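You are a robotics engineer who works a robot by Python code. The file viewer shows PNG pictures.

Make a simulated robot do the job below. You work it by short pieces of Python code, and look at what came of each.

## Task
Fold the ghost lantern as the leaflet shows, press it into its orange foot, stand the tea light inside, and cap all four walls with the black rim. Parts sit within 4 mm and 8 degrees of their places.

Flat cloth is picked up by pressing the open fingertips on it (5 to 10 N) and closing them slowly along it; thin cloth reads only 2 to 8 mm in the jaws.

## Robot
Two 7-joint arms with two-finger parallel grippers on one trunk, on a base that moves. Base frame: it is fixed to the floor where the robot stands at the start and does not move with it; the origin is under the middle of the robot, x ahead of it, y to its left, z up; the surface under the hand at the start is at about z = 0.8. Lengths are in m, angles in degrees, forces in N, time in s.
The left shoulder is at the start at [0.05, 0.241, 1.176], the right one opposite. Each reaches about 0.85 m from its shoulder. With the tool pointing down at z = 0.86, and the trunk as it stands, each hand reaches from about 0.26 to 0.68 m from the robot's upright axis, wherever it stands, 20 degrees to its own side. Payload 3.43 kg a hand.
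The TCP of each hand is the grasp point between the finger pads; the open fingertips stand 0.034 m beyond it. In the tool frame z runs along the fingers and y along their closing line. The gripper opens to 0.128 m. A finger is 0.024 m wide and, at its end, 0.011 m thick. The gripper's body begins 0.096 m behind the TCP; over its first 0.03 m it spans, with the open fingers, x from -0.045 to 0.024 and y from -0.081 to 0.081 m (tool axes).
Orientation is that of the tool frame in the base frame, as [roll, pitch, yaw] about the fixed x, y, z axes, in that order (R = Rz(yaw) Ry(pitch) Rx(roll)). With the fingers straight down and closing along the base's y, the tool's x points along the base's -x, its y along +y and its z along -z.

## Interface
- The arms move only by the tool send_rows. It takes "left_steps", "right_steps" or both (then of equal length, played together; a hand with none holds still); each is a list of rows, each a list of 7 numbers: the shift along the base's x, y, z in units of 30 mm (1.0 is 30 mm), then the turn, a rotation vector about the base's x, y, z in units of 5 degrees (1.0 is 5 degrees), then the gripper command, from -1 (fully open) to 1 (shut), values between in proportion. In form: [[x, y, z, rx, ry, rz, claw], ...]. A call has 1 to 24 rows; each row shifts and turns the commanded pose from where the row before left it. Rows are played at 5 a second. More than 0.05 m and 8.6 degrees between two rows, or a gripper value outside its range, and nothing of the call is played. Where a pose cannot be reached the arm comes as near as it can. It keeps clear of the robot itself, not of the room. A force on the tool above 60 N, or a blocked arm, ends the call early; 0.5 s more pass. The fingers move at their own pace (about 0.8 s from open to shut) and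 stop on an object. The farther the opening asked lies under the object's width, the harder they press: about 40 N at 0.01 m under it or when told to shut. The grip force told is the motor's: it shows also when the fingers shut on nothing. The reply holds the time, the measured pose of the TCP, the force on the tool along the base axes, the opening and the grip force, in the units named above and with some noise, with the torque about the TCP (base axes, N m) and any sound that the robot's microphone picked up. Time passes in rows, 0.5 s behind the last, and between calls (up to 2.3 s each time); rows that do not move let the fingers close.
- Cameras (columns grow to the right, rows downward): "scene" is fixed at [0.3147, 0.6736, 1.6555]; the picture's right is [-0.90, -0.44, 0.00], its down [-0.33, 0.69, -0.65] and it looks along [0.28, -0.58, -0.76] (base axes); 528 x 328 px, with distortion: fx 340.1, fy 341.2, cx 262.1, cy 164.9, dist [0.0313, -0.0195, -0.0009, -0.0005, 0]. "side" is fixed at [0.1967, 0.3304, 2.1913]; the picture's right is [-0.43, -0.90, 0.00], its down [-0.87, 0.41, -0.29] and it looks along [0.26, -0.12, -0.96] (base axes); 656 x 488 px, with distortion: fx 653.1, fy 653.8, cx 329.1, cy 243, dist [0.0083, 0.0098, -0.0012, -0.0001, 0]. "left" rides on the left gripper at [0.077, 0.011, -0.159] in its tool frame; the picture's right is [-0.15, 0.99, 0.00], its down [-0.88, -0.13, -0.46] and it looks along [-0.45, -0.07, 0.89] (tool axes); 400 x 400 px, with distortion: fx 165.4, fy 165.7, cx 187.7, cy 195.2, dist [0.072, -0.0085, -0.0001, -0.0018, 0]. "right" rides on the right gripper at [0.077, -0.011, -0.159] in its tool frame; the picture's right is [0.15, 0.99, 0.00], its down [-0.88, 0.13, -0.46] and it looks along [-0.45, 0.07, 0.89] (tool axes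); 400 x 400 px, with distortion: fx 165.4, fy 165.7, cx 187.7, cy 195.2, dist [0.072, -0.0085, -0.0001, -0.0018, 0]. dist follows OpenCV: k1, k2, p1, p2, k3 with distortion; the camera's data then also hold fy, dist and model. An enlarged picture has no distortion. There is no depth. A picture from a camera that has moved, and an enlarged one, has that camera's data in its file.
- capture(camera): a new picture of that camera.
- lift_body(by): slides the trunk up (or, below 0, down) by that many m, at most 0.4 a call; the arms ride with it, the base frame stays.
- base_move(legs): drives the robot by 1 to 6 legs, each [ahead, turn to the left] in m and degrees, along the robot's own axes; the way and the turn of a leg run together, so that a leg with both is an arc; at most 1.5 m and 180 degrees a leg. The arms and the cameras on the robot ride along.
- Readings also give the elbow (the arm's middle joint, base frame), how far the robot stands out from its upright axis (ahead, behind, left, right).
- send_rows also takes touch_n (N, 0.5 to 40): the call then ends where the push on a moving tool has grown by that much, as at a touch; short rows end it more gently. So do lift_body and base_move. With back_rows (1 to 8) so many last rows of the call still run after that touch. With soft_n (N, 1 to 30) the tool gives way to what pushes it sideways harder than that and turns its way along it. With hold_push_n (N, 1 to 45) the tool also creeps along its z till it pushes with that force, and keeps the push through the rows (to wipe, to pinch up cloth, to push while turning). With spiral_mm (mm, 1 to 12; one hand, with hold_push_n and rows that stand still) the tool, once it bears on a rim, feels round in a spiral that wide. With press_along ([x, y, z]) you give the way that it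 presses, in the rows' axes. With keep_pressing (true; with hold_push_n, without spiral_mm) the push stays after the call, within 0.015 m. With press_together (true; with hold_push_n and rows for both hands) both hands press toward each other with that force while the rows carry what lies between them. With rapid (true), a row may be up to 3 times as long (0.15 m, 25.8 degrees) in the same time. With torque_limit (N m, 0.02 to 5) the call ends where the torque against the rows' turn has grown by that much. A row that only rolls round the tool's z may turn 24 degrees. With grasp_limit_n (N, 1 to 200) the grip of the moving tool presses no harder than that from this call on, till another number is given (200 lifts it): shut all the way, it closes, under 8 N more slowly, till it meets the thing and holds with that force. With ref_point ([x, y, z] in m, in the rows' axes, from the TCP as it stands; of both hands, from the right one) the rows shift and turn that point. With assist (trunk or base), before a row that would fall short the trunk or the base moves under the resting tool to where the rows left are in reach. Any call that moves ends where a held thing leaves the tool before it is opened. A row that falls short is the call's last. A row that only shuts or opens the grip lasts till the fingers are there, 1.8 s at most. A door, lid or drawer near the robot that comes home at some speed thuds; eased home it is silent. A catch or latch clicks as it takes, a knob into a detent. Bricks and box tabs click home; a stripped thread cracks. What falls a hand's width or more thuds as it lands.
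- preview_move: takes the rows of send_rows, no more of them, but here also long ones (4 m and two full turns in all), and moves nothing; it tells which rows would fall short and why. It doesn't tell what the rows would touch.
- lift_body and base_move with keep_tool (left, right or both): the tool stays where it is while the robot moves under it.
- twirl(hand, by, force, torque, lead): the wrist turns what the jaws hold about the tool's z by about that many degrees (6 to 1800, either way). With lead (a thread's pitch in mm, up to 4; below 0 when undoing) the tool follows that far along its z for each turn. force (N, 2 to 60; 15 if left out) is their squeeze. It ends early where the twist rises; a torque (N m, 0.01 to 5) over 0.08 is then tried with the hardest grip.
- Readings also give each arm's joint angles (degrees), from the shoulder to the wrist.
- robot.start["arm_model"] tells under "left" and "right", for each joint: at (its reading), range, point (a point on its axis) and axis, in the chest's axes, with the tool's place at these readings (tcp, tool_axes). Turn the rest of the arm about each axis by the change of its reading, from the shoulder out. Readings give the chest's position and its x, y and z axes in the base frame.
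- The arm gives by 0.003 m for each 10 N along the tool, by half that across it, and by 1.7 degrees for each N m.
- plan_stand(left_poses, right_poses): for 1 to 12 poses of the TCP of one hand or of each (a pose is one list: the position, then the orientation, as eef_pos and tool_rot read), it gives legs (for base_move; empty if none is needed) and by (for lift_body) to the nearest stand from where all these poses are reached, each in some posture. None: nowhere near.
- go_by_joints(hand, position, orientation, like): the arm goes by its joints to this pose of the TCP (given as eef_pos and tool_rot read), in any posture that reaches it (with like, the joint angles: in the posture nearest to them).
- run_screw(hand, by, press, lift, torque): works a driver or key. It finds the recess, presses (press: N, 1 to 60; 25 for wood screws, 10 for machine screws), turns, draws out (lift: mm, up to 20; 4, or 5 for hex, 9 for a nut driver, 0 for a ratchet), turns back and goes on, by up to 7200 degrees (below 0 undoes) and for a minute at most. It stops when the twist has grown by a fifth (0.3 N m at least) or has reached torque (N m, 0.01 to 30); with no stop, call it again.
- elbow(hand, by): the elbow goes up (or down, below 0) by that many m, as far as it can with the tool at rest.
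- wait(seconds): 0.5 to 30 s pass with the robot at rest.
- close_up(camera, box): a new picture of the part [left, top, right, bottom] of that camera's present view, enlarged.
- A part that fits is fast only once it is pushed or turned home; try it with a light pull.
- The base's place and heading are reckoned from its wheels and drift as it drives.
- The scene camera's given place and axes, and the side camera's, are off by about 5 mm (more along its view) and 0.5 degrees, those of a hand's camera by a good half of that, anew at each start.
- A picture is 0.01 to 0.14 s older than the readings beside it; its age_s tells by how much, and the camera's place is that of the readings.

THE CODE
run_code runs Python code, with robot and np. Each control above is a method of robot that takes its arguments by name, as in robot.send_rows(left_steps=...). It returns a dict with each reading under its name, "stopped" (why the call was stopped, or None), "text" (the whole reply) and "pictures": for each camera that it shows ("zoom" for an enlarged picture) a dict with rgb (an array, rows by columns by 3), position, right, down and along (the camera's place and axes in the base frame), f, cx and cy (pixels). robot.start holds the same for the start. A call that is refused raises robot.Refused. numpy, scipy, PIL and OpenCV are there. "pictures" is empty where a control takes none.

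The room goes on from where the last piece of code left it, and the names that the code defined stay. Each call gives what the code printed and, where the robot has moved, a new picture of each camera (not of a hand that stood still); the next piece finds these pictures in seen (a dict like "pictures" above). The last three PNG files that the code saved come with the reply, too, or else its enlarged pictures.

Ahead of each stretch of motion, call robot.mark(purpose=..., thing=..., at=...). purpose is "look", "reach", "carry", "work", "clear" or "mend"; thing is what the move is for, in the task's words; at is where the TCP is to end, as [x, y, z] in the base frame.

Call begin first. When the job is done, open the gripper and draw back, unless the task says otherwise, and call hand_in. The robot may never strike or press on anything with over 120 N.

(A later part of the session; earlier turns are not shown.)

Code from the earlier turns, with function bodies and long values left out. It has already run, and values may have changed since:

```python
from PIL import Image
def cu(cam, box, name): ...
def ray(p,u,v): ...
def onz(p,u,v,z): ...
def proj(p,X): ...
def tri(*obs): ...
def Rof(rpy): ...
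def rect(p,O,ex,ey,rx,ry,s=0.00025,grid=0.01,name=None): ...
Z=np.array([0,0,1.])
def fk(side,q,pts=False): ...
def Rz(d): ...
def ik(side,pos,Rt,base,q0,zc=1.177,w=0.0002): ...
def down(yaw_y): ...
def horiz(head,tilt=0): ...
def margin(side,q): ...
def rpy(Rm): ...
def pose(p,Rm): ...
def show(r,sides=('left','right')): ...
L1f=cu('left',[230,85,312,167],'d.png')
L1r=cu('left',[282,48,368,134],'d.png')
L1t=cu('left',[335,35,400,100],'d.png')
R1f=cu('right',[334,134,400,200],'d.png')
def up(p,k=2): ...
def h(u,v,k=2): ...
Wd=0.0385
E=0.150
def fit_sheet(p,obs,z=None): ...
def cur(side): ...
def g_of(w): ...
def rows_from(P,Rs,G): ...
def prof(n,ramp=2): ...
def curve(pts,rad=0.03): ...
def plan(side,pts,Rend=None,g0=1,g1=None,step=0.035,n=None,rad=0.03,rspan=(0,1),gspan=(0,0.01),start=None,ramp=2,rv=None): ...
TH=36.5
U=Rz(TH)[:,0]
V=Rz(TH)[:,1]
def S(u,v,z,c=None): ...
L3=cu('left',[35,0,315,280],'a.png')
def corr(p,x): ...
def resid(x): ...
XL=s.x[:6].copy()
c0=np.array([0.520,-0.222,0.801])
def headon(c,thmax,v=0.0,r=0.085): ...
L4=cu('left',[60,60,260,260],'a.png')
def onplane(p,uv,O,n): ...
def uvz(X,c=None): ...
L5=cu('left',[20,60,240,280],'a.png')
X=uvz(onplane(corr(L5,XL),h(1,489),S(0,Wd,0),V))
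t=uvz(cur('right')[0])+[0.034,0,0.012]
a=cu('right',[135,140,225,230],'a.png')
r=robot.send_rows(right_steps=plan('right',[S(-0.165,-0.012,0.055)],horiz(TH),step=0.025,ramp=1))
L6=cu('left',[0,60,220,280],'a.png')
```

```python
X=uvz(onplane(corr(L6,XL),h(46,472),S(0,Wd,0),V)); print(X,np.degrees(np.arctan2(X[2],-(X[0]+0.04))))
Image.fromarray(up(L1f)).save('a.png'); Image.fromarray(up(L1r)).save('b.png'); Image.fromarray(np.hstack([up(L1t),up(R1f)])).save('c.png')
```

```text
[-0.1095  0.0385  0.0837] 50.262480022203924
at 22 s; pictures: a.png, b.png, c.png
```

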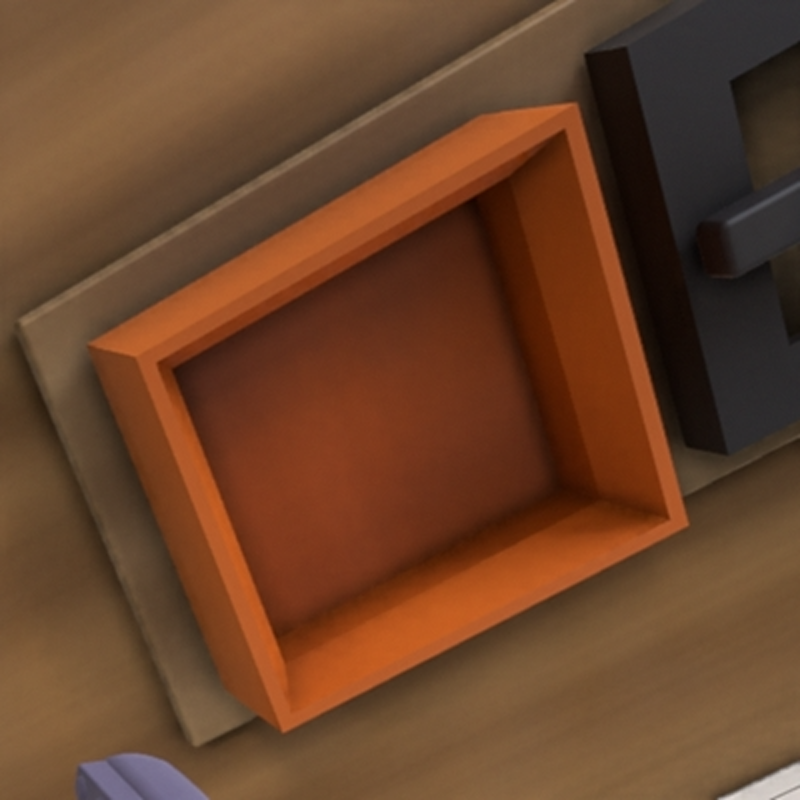

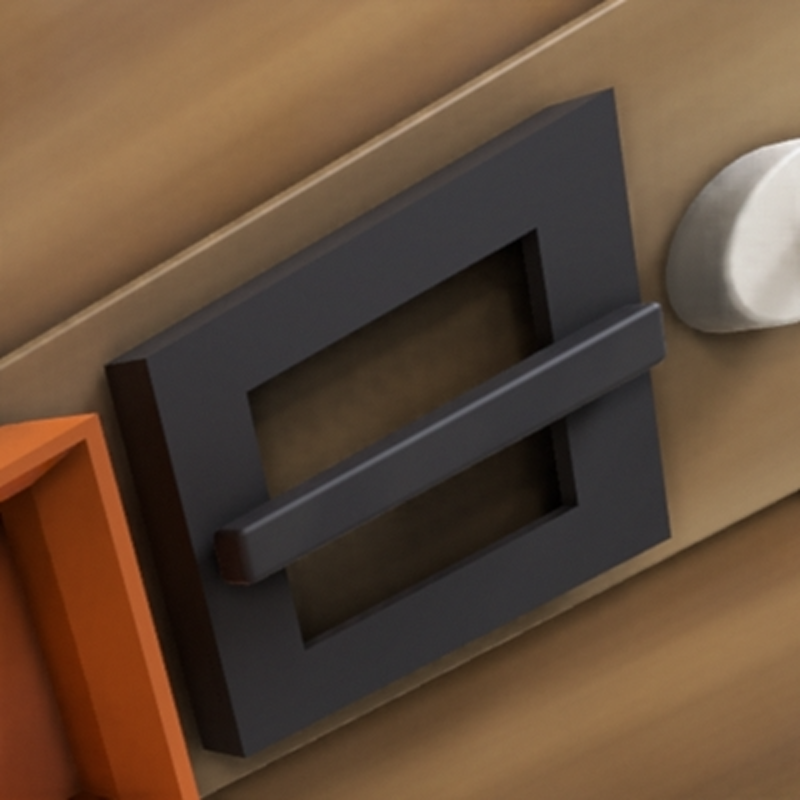

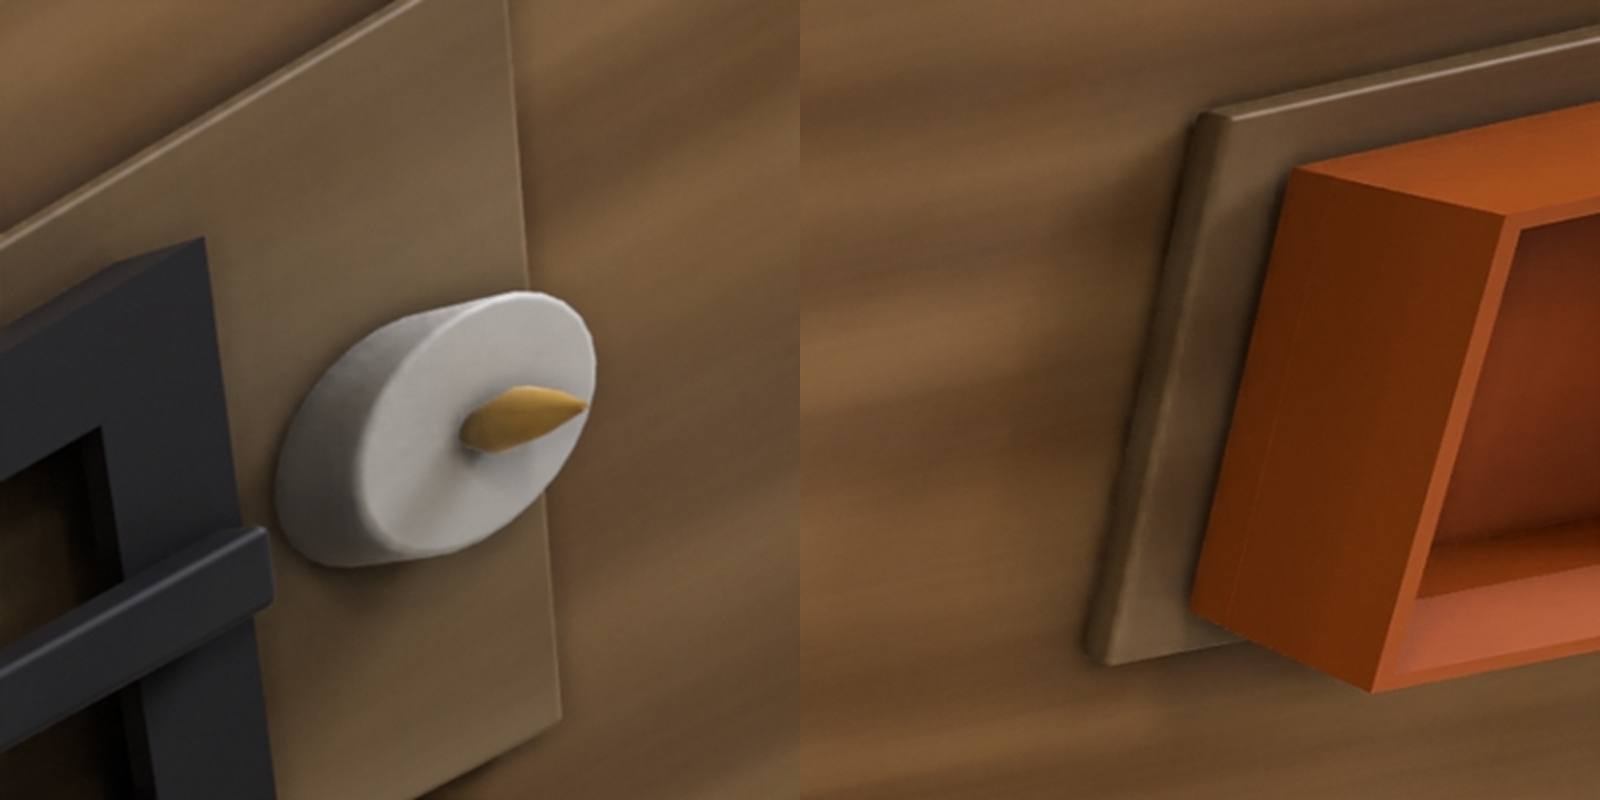

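```python
q3=corr(L3,XL); q4=corr(L4,XL)
fe=[uvz(onz(q3,*h(*a,3),0.798)) for a in [(96,681),(378,0)]]; re_=[uvz(onz(q4,*h(*a),0.798)) for a in [(0,440),(280,607)]]
print(fe,re_)
A=np.array([fe[1][:2]-fe[0][:2],-(re_[1][:2]-re_[0][:2])]).T; t=np.linalg.solve(A,re_[0][:2]-fe[0][:2]); cn=fe[0][:2]+t[0]*(fe[1][:2]-fe[0][:2]); print('corner',cn)
c1=S(cn[0]+0.092,cn[1],0); print(c1)
assert abs(cn[0]+0.144)<0.008 and abs(cn[1]-0.036)<0.008
gs=g_of(0.054)
rowsR=plan('right',[S(-0.160,-0.01,0.035,c1),S(-0.160,0,-0.025,c1)],horiz(TH),n=6,rad=0.04)
rowsL=[[0,0,0.006/0.03,0,0,0,1]]+[[*(-0.0115*U/4/0.03+0.003*V/4/0.03),0,0,0,gs]]*4+[[0,0,-0.001/0.03,0,0,0,gs]]
rowsL=[[float(x) for x in r_] for r_ in rowsL]
robot.mark(purpose='reach',thing='floor of the lantern sheet',at=[float(x) for x in S(0,0,0.034)])
r=robot.send_rows(left_steps=rowsL,right_steps=rowsR); show(r); print(uvz(cur('left')[0]))
```

```text
[array([-0.1346,  0.0385, -0.003 ]), array([-0.0154,  0.1594, -0.003 ])] [array([-0.1392,  0.0285, -0.003 ]), array([-0.0712, -0.0437, -0.003 ])]
corner [-0.1417  0.0312]
[ 0.4615 -0.2265  0.801 ]
t 23.9 stopped: None
left [0.5209, -0.2202, 0.8356] [-179.6, 0.0, 126.7] F [1.8, -0.7, 6.0] T [-0.12, 0.11, 0.02] open 0.0544 0.1 q [78.8, 17.6, -93.3, 83.3, -99.6, 81.9, -136.7]
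right [0.332, -0.322, 0.7762] [-113.4, -90.0, -30.3] F [-0.3, -0.8, 0.0] T [0.03, 0.0, -0.02] open 0.0001 31.1 q [-0.6, 47.5, -43.5, 86.6, -13.5, 47.8, -138.3]
   left joints allow a turn about the tool's z of: [30.0, -330.0]
   right joints allow a turn about the tool's z of: [350.0, -60.0]
   robot x, y, heading: [0.0775, -0.0214, -30.0]
   chest position: [0.0783, -0.022, 1.176]
[0.0018 0.0009 0.0346]
at 24 s; pictures: scene, right, left, side
```

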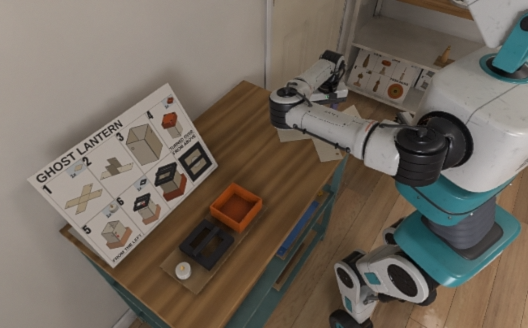

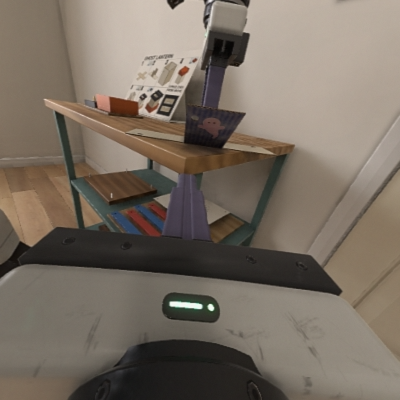

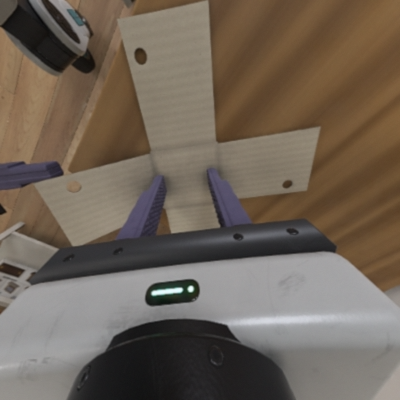

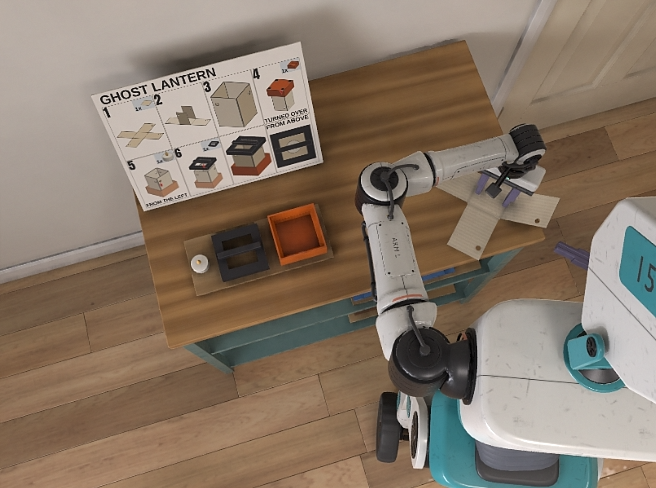

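```python
L7=cu('left',[25,0,325,300],'a.png'); Image.fromarray(up(L7,3)).save('a.png')
```

```text
at 24 s; pictures: a.png
```

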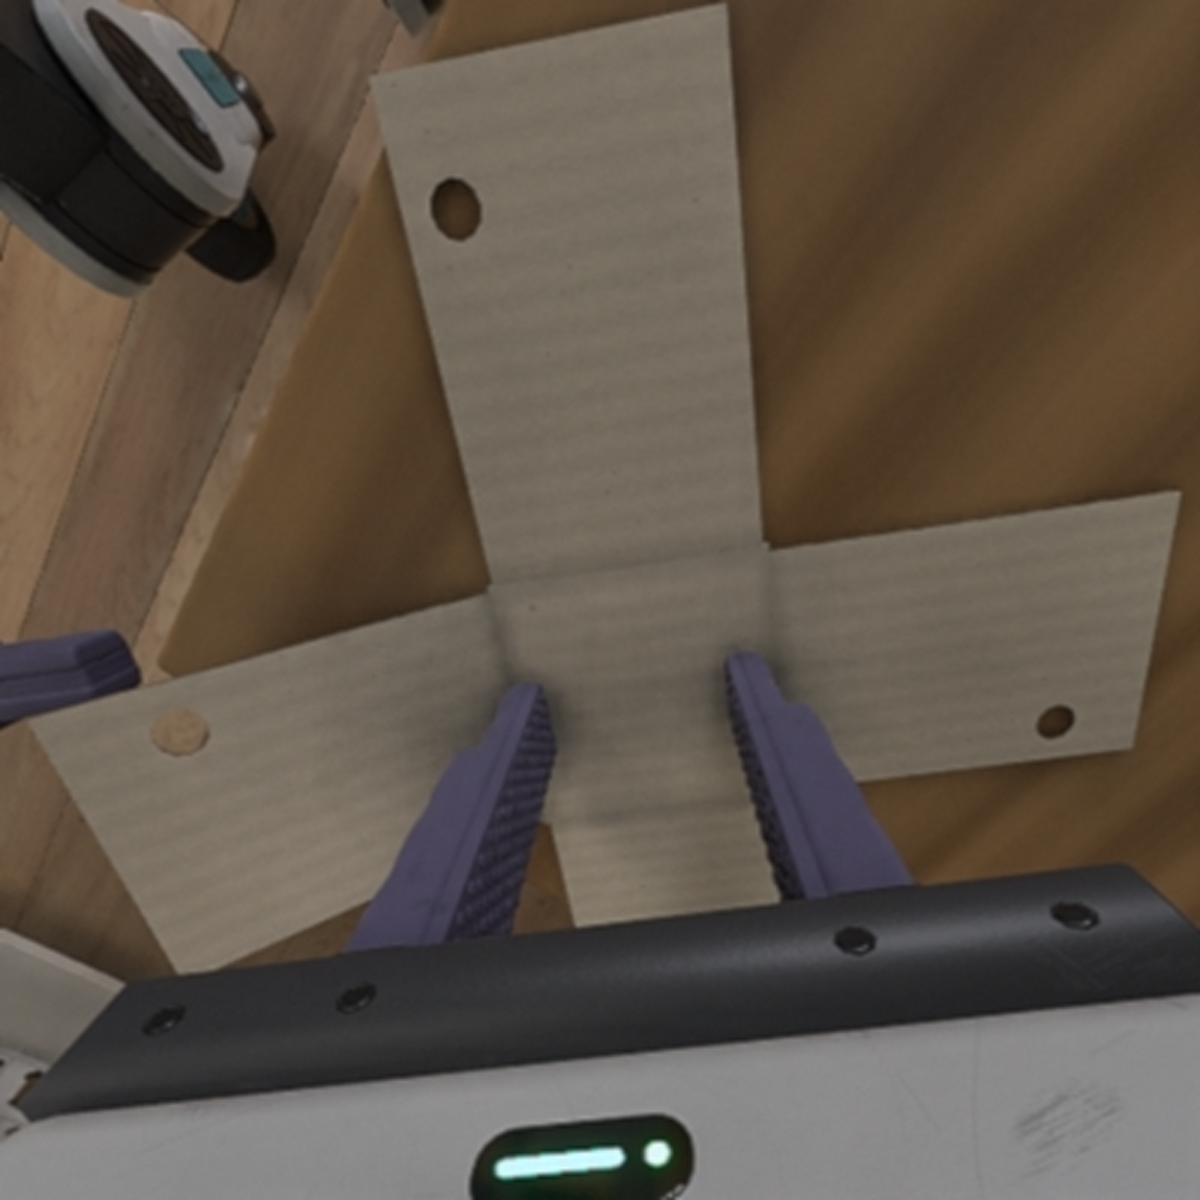

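```python
q7=corr(L7,XL)
obs=[((-Wd,E),h(369,76,3)),((Wd,E),h(727,3,3)),((E,Wd),h(1180,491,3)),((E,-Wd),h(1133,748,3)),((.04,.04),h(769,542,3)),((-.04,.04),h(486,586,3))]
x,e=fit_sheet(q7,obs); print(x,e,uvz(x[:3])); cc=np.r_[x[:2],0.801]
X=uvz(onplane(q7,h(27,721,3),S(0,Wd,0,cc),V),cc); print(X,np.degrees(np.arctan2(X[2],-(X[0]+0.04))))
print('corner',uvz(onz(q7,*h(158,668,3),0.798)))
pS,RS=cur('left'); piv=(cc+c1)/2
def turn_rows(p0,piv,angs,g):
    P=[piv+Rz(a)@(p0-piv) for a in angs]; return rows_from(P,[Rz(a) for a in angs],[g]*len(angs))
print(robot.preview_move(left_steps=turn_rows(pS,piv,np.linspace(0,180,24),gs))['text'])
robot.mark(purpose='work',thing='lantern sheet, turned to bring the opposite wall over the edge',at=[float(c1[0]),float(c1[1]),0.835])
r=robot.send_rows(left_steps=turn_rows(pS,piv,[0,2,6,12,19,26,33,40],gs),hold_push_n=9); show(r,['left'])
L8=cu('left',[25,0,325,300],'a.png'); Image.fromarray(up(L8,3)).save('a.png')
```

```text
[ 0.523  -0.2178  0.8012 36.6858] 1.1332324216973007 [0.0049 0.0016 0.0002]
[-0.1273  0.0385  0.0655] 36.87677382805234
corner [-0.1427  0.031  -0.003 ]
every row is in reach
t 25.8 stopped: None
left [0.5122, -0.2026, 0.8353] [179.9, 0.0, 166.2] F [2.9, 0.0, 7.8] T [0.04, -0.09, -0.08] open 0.0546 0.0 q [77.3, 20.5, -91.7, 88.5, -102.0, 83.5, -94.8]
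   left joints allow a turn about the tool's z of: [70.0, -280.0]
   robot x, y, heading: [0.0775, -0.0213, -30.0]
   chest position: [0.0782, -0.022, 1.176]
at 26 s; pictures: scene, left, side, a.png
```

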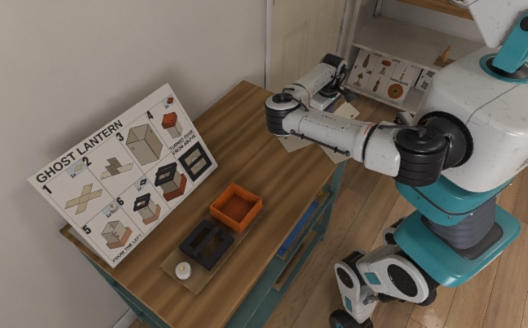

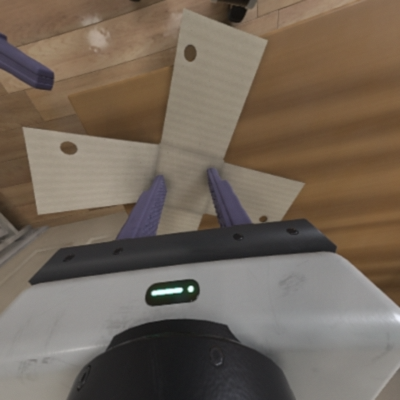

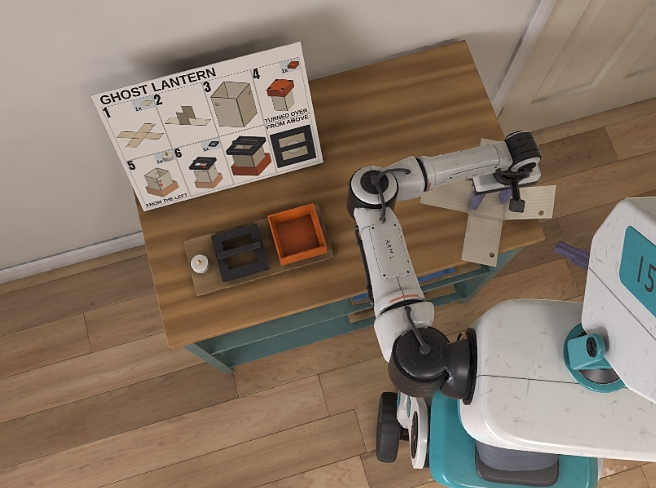

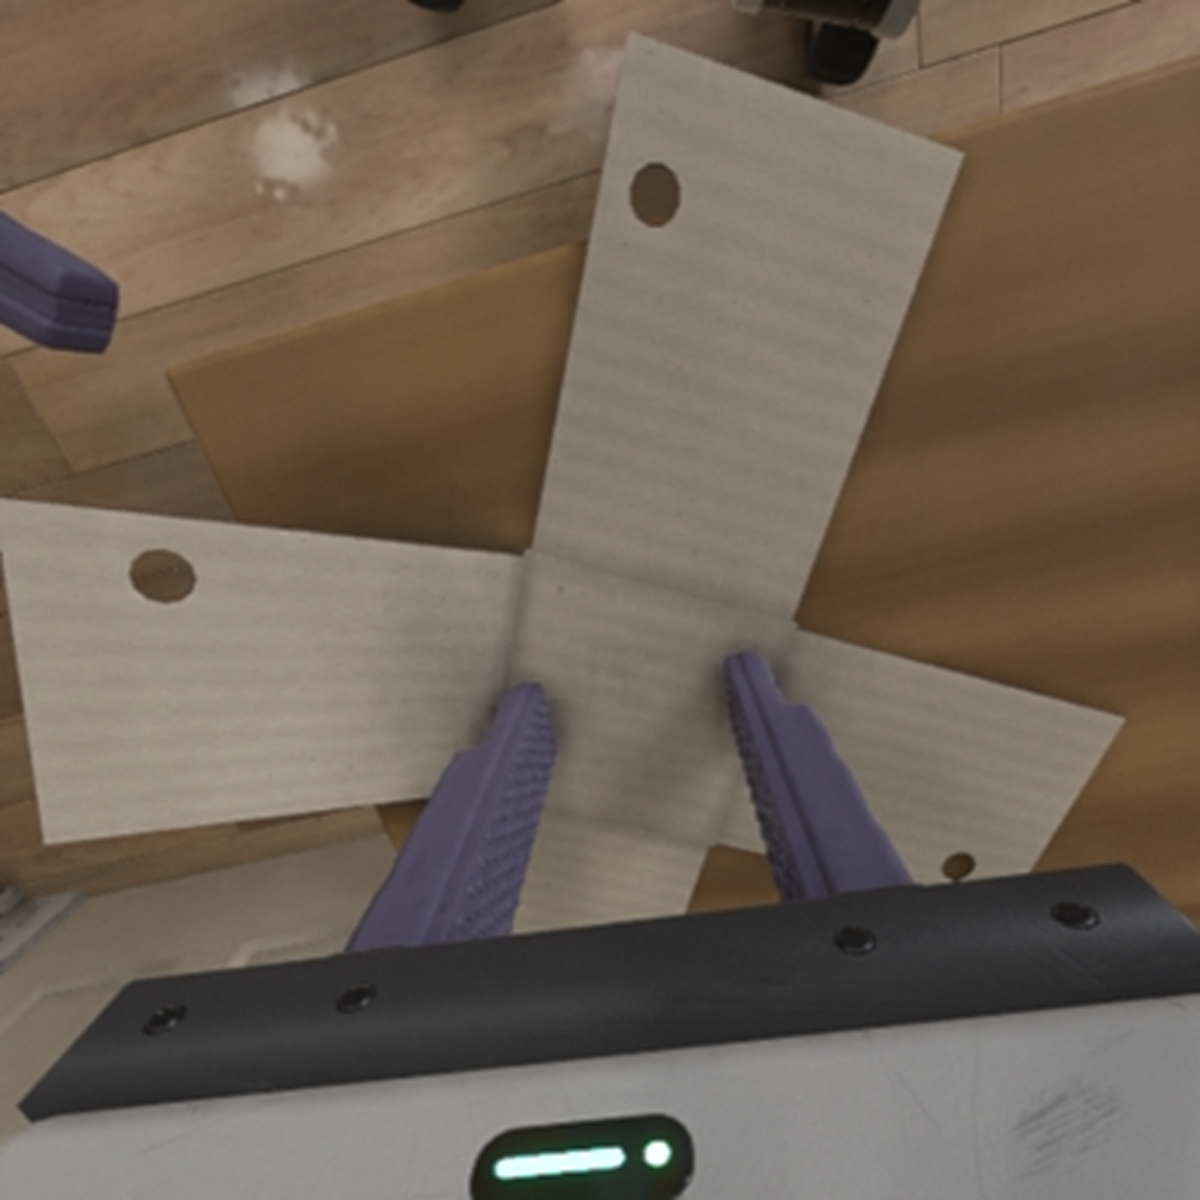

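```python
q8=corr(L8,XL)
obs=[((-Wd,E),h(630,32,3)),((Wd,E),h(965,153,3)),((E,Wd),h(1125,718,3)),((.04,.04),h(799,622,3)),((-.04,.04),h(526,548,3)),((.04,-.04),h(712,848,3))]
x,e=fit_sheet(q8,obs); print(x,e); cc=np.r_[x[:2],0.801]; Rs_=Rz(x[3])
X=Rs_.T@(onplane(q8,h(44,845,3),cc-Wd*Rs_[:,1],Rs_[:,1])-cc); print(X,np.degrees(np.arctan2(X[2],-(X[0]+0.04))))
print('tcp in sheet',Rs_.T@(cur('left')[0]-cc))
```

```text
[ 0.5156 -0.2051  0.8008 52.9171] 0.9637872302509152
[-0.127  -0.0385  0.0667] 37.476742541176606
tcp in sheet [-0.      0.0042  0.0343]
at 26 s; pictures: none, as the robot has not moved
```

```python
from scipy.optimize import minimize
def R2d(a): a=np.radians(a); return np.array([[np.cos(a),-np.sin(a)],[np.sin(a),np.cos(a)]])
def simul(hand,sheet,w,rho,tabpts=None,tw=None,eps=1e-5,th=0.011):
    fp=np.array([[s*(w/2+d),t*0.0115] for s in(-1,1) for d in (0,th) for t in(-1,1)])
    if tabpts is None: tabpts=np.array([[a,b] for a in(-.04,.04) for b in(-.04,.04)]); tw=np.ones(4)/4
    sheet=np.array(sheet,float); out=[sheet.copy()]
    for a,b in zip(hand[:-1],hand[1:]):
        Fa=a[:2]+fp@R2d(a[2]).T; dF=b[:2]+fp@R2d(b[2]).T-Fa
        Tp=tabpts@R2d(sheet[2]).T; Fr=Fa-sheet[:2]
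        def D(x):
            v=x[:2]*1e-3; om=x[2]*0.02
            vt=v+om*np.c_[-Tp[:,1],Tp[:,0]]; vf=v+om*np.c_[-Fr[:,1],Fr[:,0]]-dF
            return 1e3*((tw*np.sqrt((vt**2).sum(1)+eps**2)).sum()+rho*np.sqrt((vf**2).sum(1)+eps**2).mean())
        x=minimize(D,np.r_[(b[:2]-a[:2])*1e3,0.5]).x
        sheet+=[x[0]*1e-3,x[1]*1e-3,np.degrees(x[2]*0.02)]; out.append(sheet.copy())
    return np.array(out)
hand=np.array([np.r_[(piv+Rz(a)@(pS-piv))[:2],36.7+a] for a in np.linspace(0,39.5,21)])
hand[:,:2]+=np.outer(np.linspace(0,1,21),cur('left')[0][:2]-hand[-1,:2])
for rho in [1.0,1.1,1.2,1.3,1.4,1.5,1.6]:
    print(rho,simul(hand,[0.523,-0.2178,36.7],0.0545,rho)[-1],simul(hand,[0.523,-0.2178,36.7],0.0545,rho,th=0.003)[-1])
print('seen',cc,52.9)
```

```text
1.0 [ 0.523  -0.2176 36.8496] [ 0.523  -0.2176 36.8201]
1.1 [ 0.523  -0.2176 36.9052] [ 0.523  -0.2176 36.8628]
1.2 [ 0.5231 -0.2174 37.0362] [ 0.523  -0.2175 36.9486]
1.3 [ 0.5232 -0.2164 38.0815] [ 0.5231 -0.2171 37.2818]
1.4 [ 0.5234 -0.2139 40.7485] [ 0.5233 -0.2154 39.1394]
1.5 [ 0.5235 -0.2119 42.9422] [ 0.5234 -0.2136 40.9862]
1.6 [ 0.5213 -0.2062 52.3222] [ 0.5234 -0.2121 42.6611]
seen [ 0.5156 -0.2051  0.801 ] 52.9
at 26 s; pictures: none, as the robot has not moved
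```

```python
gd=g_of(0.068)
pS,RS=cur('left'); Ey=Rz(81.5)[:,0]; Ex=Rz(-8.5)[:,0]
def bez(t,P): return (1-t)**3*P[0]+3*t*(1-t)**2*P[1]+3*t*t*(1-t)*P[2]+t**3*P[3]
pE=np.r_[c1[:2],pS[2]]
B=[pS,pS+0.05*Ey-0.005*Ex,pE+0.075*Ey,pE]
Cv=np.array([bez(t,B) for t in np.linspace(0,1,200)]); Lc=np.r_[0,np.cumsum(np.linalg.norm(np.diff(Cv,axis=0),axis=1))]; print(Lc[-1])
angs=np.array([0,4,11,18,25,32,39,46,53,60,67,74,80])
P=np.stack([np.interp(angs/190*Lc[-1],Lc,Cv[:,k]) for k in range(3)],1)
rows=rows_from(P,[Rz(a) for a in angs],[gs]*3+[gd]*10)
r=robot.send_rows(left_steps=rows,hold_push_n=9); show(r,['left'])
L9=cu('left',[25,0,325,300],'a.png'); Image.fromarray(up(L9,3)).save('a.png')
```

```text
0.11541066682155669
t 28.7 stopped: None
left [0.4911, -0.167, 0.8351] [-179.9, 0.0, -113.7] F [2.8, 3.2, 9.0] T [0.24, 0.27, -0.19] open 0.0679 0.1 q [71.9, 26.3, -86.6, 99.5, -106.8, 88.1, -10.6]
   left joints allow a turn about the tool's z of: [160.0, -200.0]
   robot x, y, heading: [0.0775, -0.0213, -30.0]
   chest position: [0.0782, -0.0217, 1.176]
at 29 s; pictures: scene, right, left, side, a.png
```

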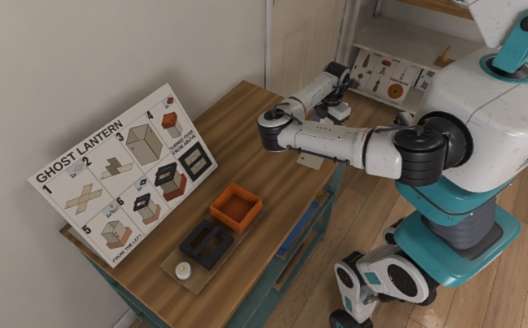

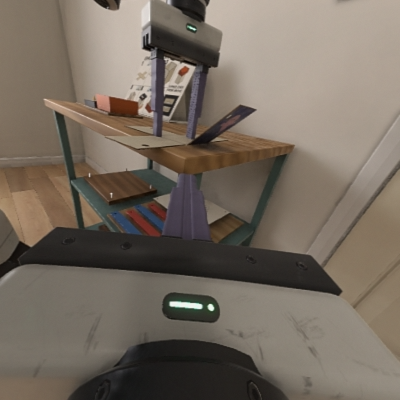

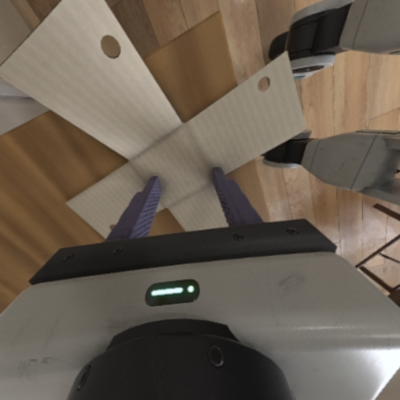

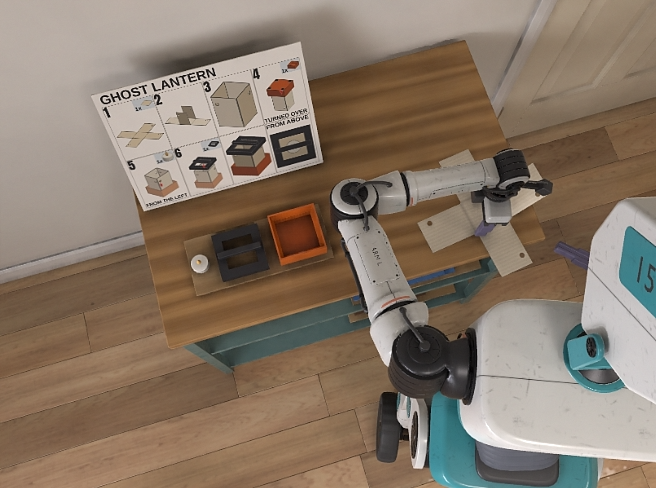

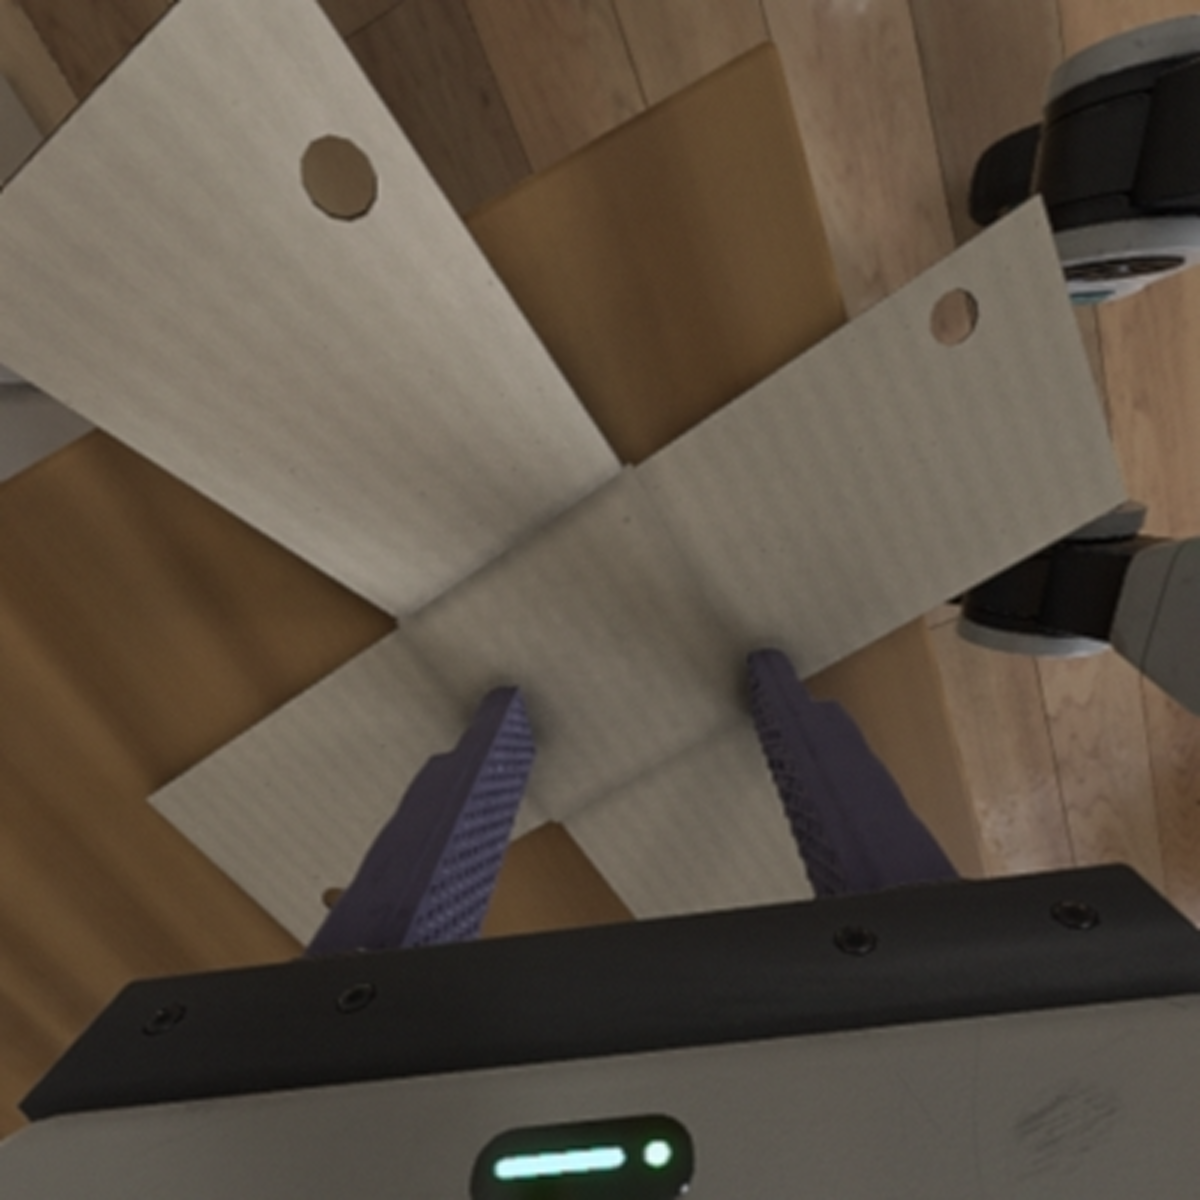

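```python
q9=corr(L9,XL)
obs=[((-Wd,E),h(1041,195,3)),((Wd,E),h(1127,501,3)),((-Wd,-E),h(147,798,3)),((-.04,.04),h(631,462,3)),((-.04,-.04),h(396,625,3)),((.04,-.04),h(555,823,3))]
x,e=fit_sheet(q9,obs); print(x,e); cc=np.r_[x[:2],0.801]; Rs_=Rz(x[3]); hs=x[3]
pS,RS=cur('left')
print('tcp in sheet',Rs_.T@(pS-cc),[Rs_.T@(pS+k*0.04*RS[:,1]-cc) for k in(-1,1)])
X=Rs_.T@(onplane(q9,h(315,0,3),cc+Wd*Rs_[:,1],Rs_[:,1])-cc); print(X,np.degrees(np.arctan2(X[2],-(X[0]+0.04))))
a=cu('right',[100,80,270,190],'a.png'); Image.fromarray(up(a,3)).save('a.png')
```

```text
[ 0.4973 -0.1861  0.8017 89.8485] 1.1712168416149495
tcp in sheet [0.019  0.0063 0.0341] [array([ 0.0031, -0.0304,  0.0342]), array([0.035 , 0.0429, 0.034 ])]
[-0.1146  0.0385  0.0692] 42.848622993292025
at 29 s; pictures: a.png
```

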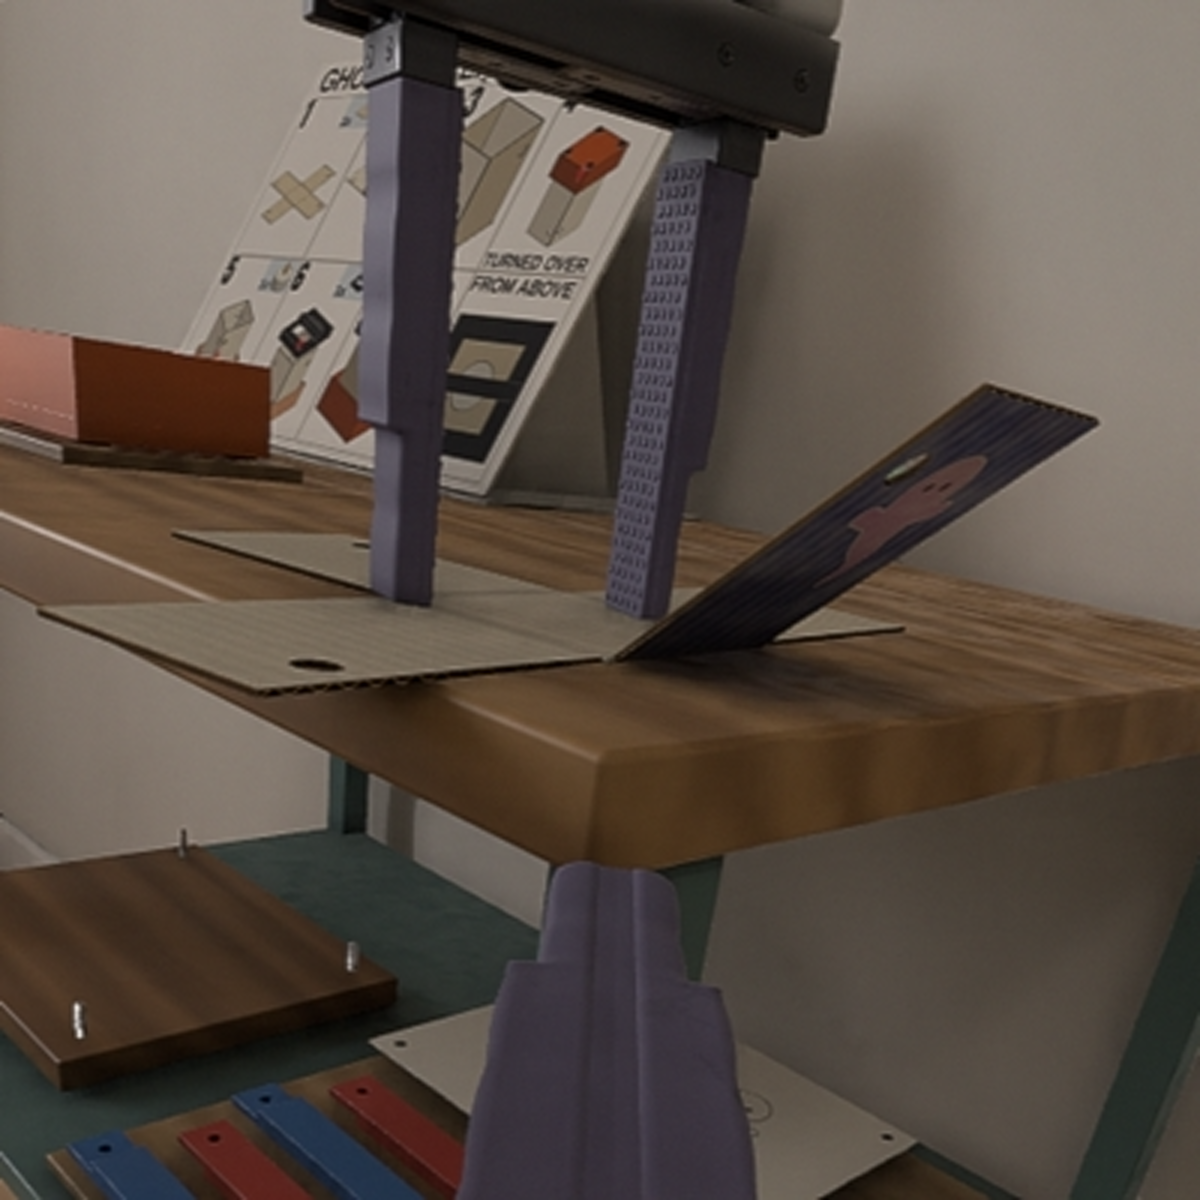

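```python
gw=g_of(0.108)
robot.mark(purpose='mend',thing='hold on the lantern sheet',at=[float(cc[0]),float(cc[1]),0.835])
tgt=cc+0.040*Z
rows=[[0,0,0.009/0.03,0,0,0,gd]]+plan('left',[tgt+0.003*Z],down(160),g0=gw,n=3,start=(pS+0.006*Z,RS),ramp=1)
r=robot.send_rows(left_steps=rows); show(r,['left'])
print(Rs_.T@(cur('left')[0]-cc))
L10=cu('left',[25,0,325,300],'a.png'); Image.fromarray(up(L10,3)).save('a.png')
```

```text
t 29.9 stopped: None
left [0.4962, -0.1868, 0.8436] [179.9, 0.2, -110.2] F [0.0, 0.2, 0.0] T [-0.03, -0.01, 0.04] open 0.1081 0.0 q [72.9, 22.9, -85.6, 94.9, -105.8, 89.0, -8.5]
   left joints allow a turn about the tool's z of: [160.0, -190.0]
   robot x, y, heading: [0.0775, -0.0214, -30.0]
   chest position: [0.0786, -0.0222, 1.176]
[-0.0008  0.0011  0.0426]
at 30 s; pictures: scene, right, left, side, a.png
```

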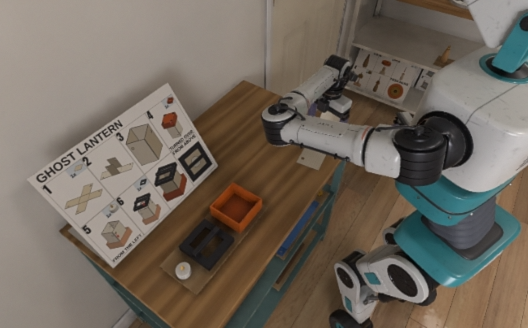

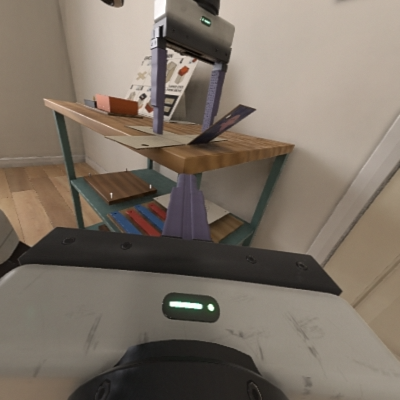

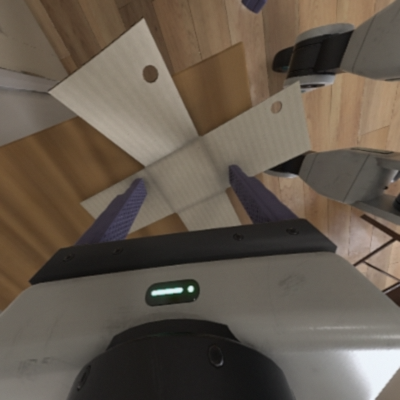

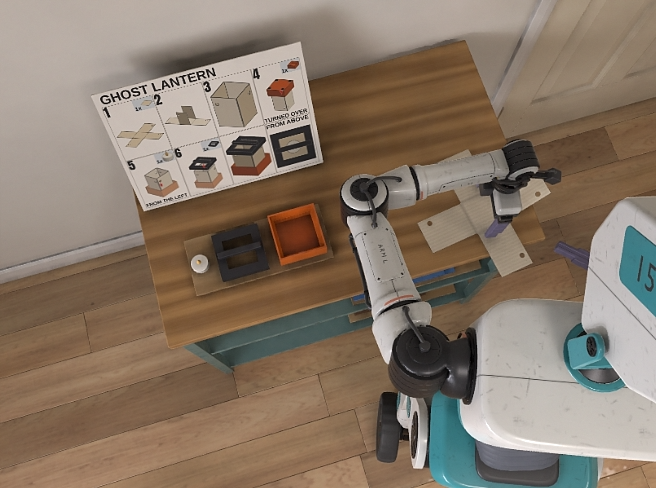

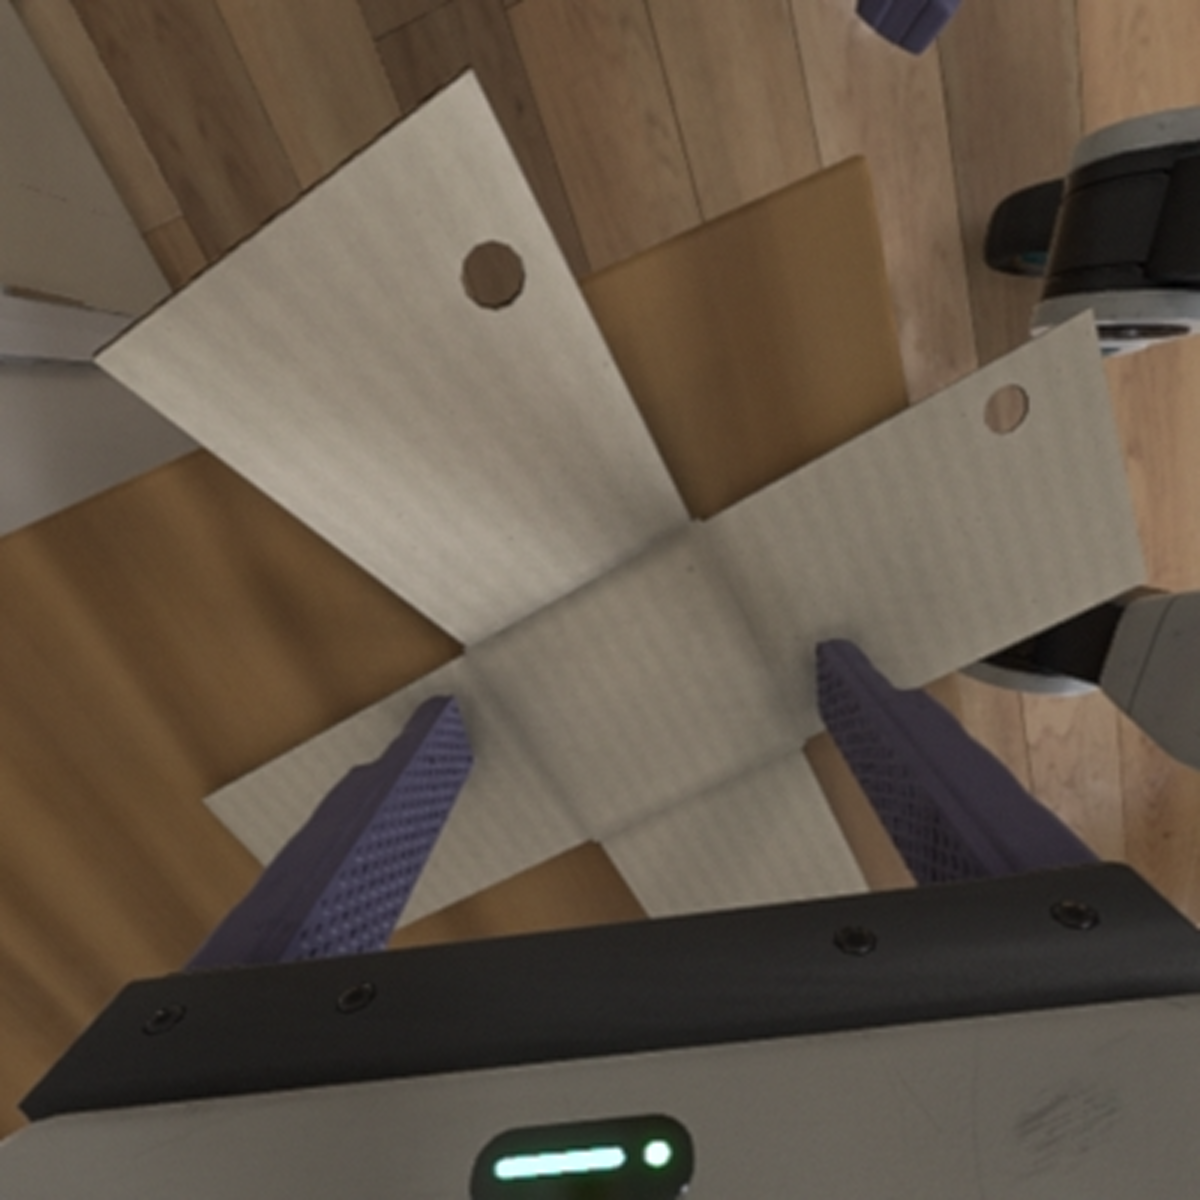

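```python
q10=corr(L10,XL)
for uv,k in [(h(472,69,3),1),(h(95,358,3),-1)]:
    X=Rs_.T@(onplane(q10,uv,cc+k*Wd*Rs_[:,1],Rs_[:,1])-cc); print(X,np.degrees(np.arctan2(X[2],-(X[0]+0.04))))
robot.mark(purpose='work',thing='lantern sheet, turned to bring the opposite wall over the edge',at=[float(c1[0]),float(c1[1]),0.835])
pS,RS=cur('left')
r=robot.send_rows(left_steps=turn_rows(pS,pS,[0,0,0,0,2,6,12,19,26,33,40,47,54,60],gw),hold_push_n=18); show(r,['left'])
L11=cu('left',[25,0,345,320],'a.png'); Image.fromarray(up(L11,3)).save('a.png')
```

```text
[-0.1987  0.0385 -0.1328] -39.91796040951072
[-0.1233 -0.0385  0.0703] 40.18064095442792
t 33.0 stopped: None
left [0.4956, -0.1886, 0.8364] [-180.0, -0.1, -50.8] F [0.7, 2.0, 17.9] T [0.07, 0.03, -0.5] open 0.1082 0.1 q [67.8, 22.1, -80.6, 94.0, -110.4, 92.1, 49.2]
   left joints allow a turn about the tool's z of: [220.0, -140.0]
   robot x, y, heading: [0.0775, -0.0214, -30.0]
   chest position: [0.0793, -0.0228, 1.1757]
at 33 s; pictures: scene, right, left, side, a.png
```

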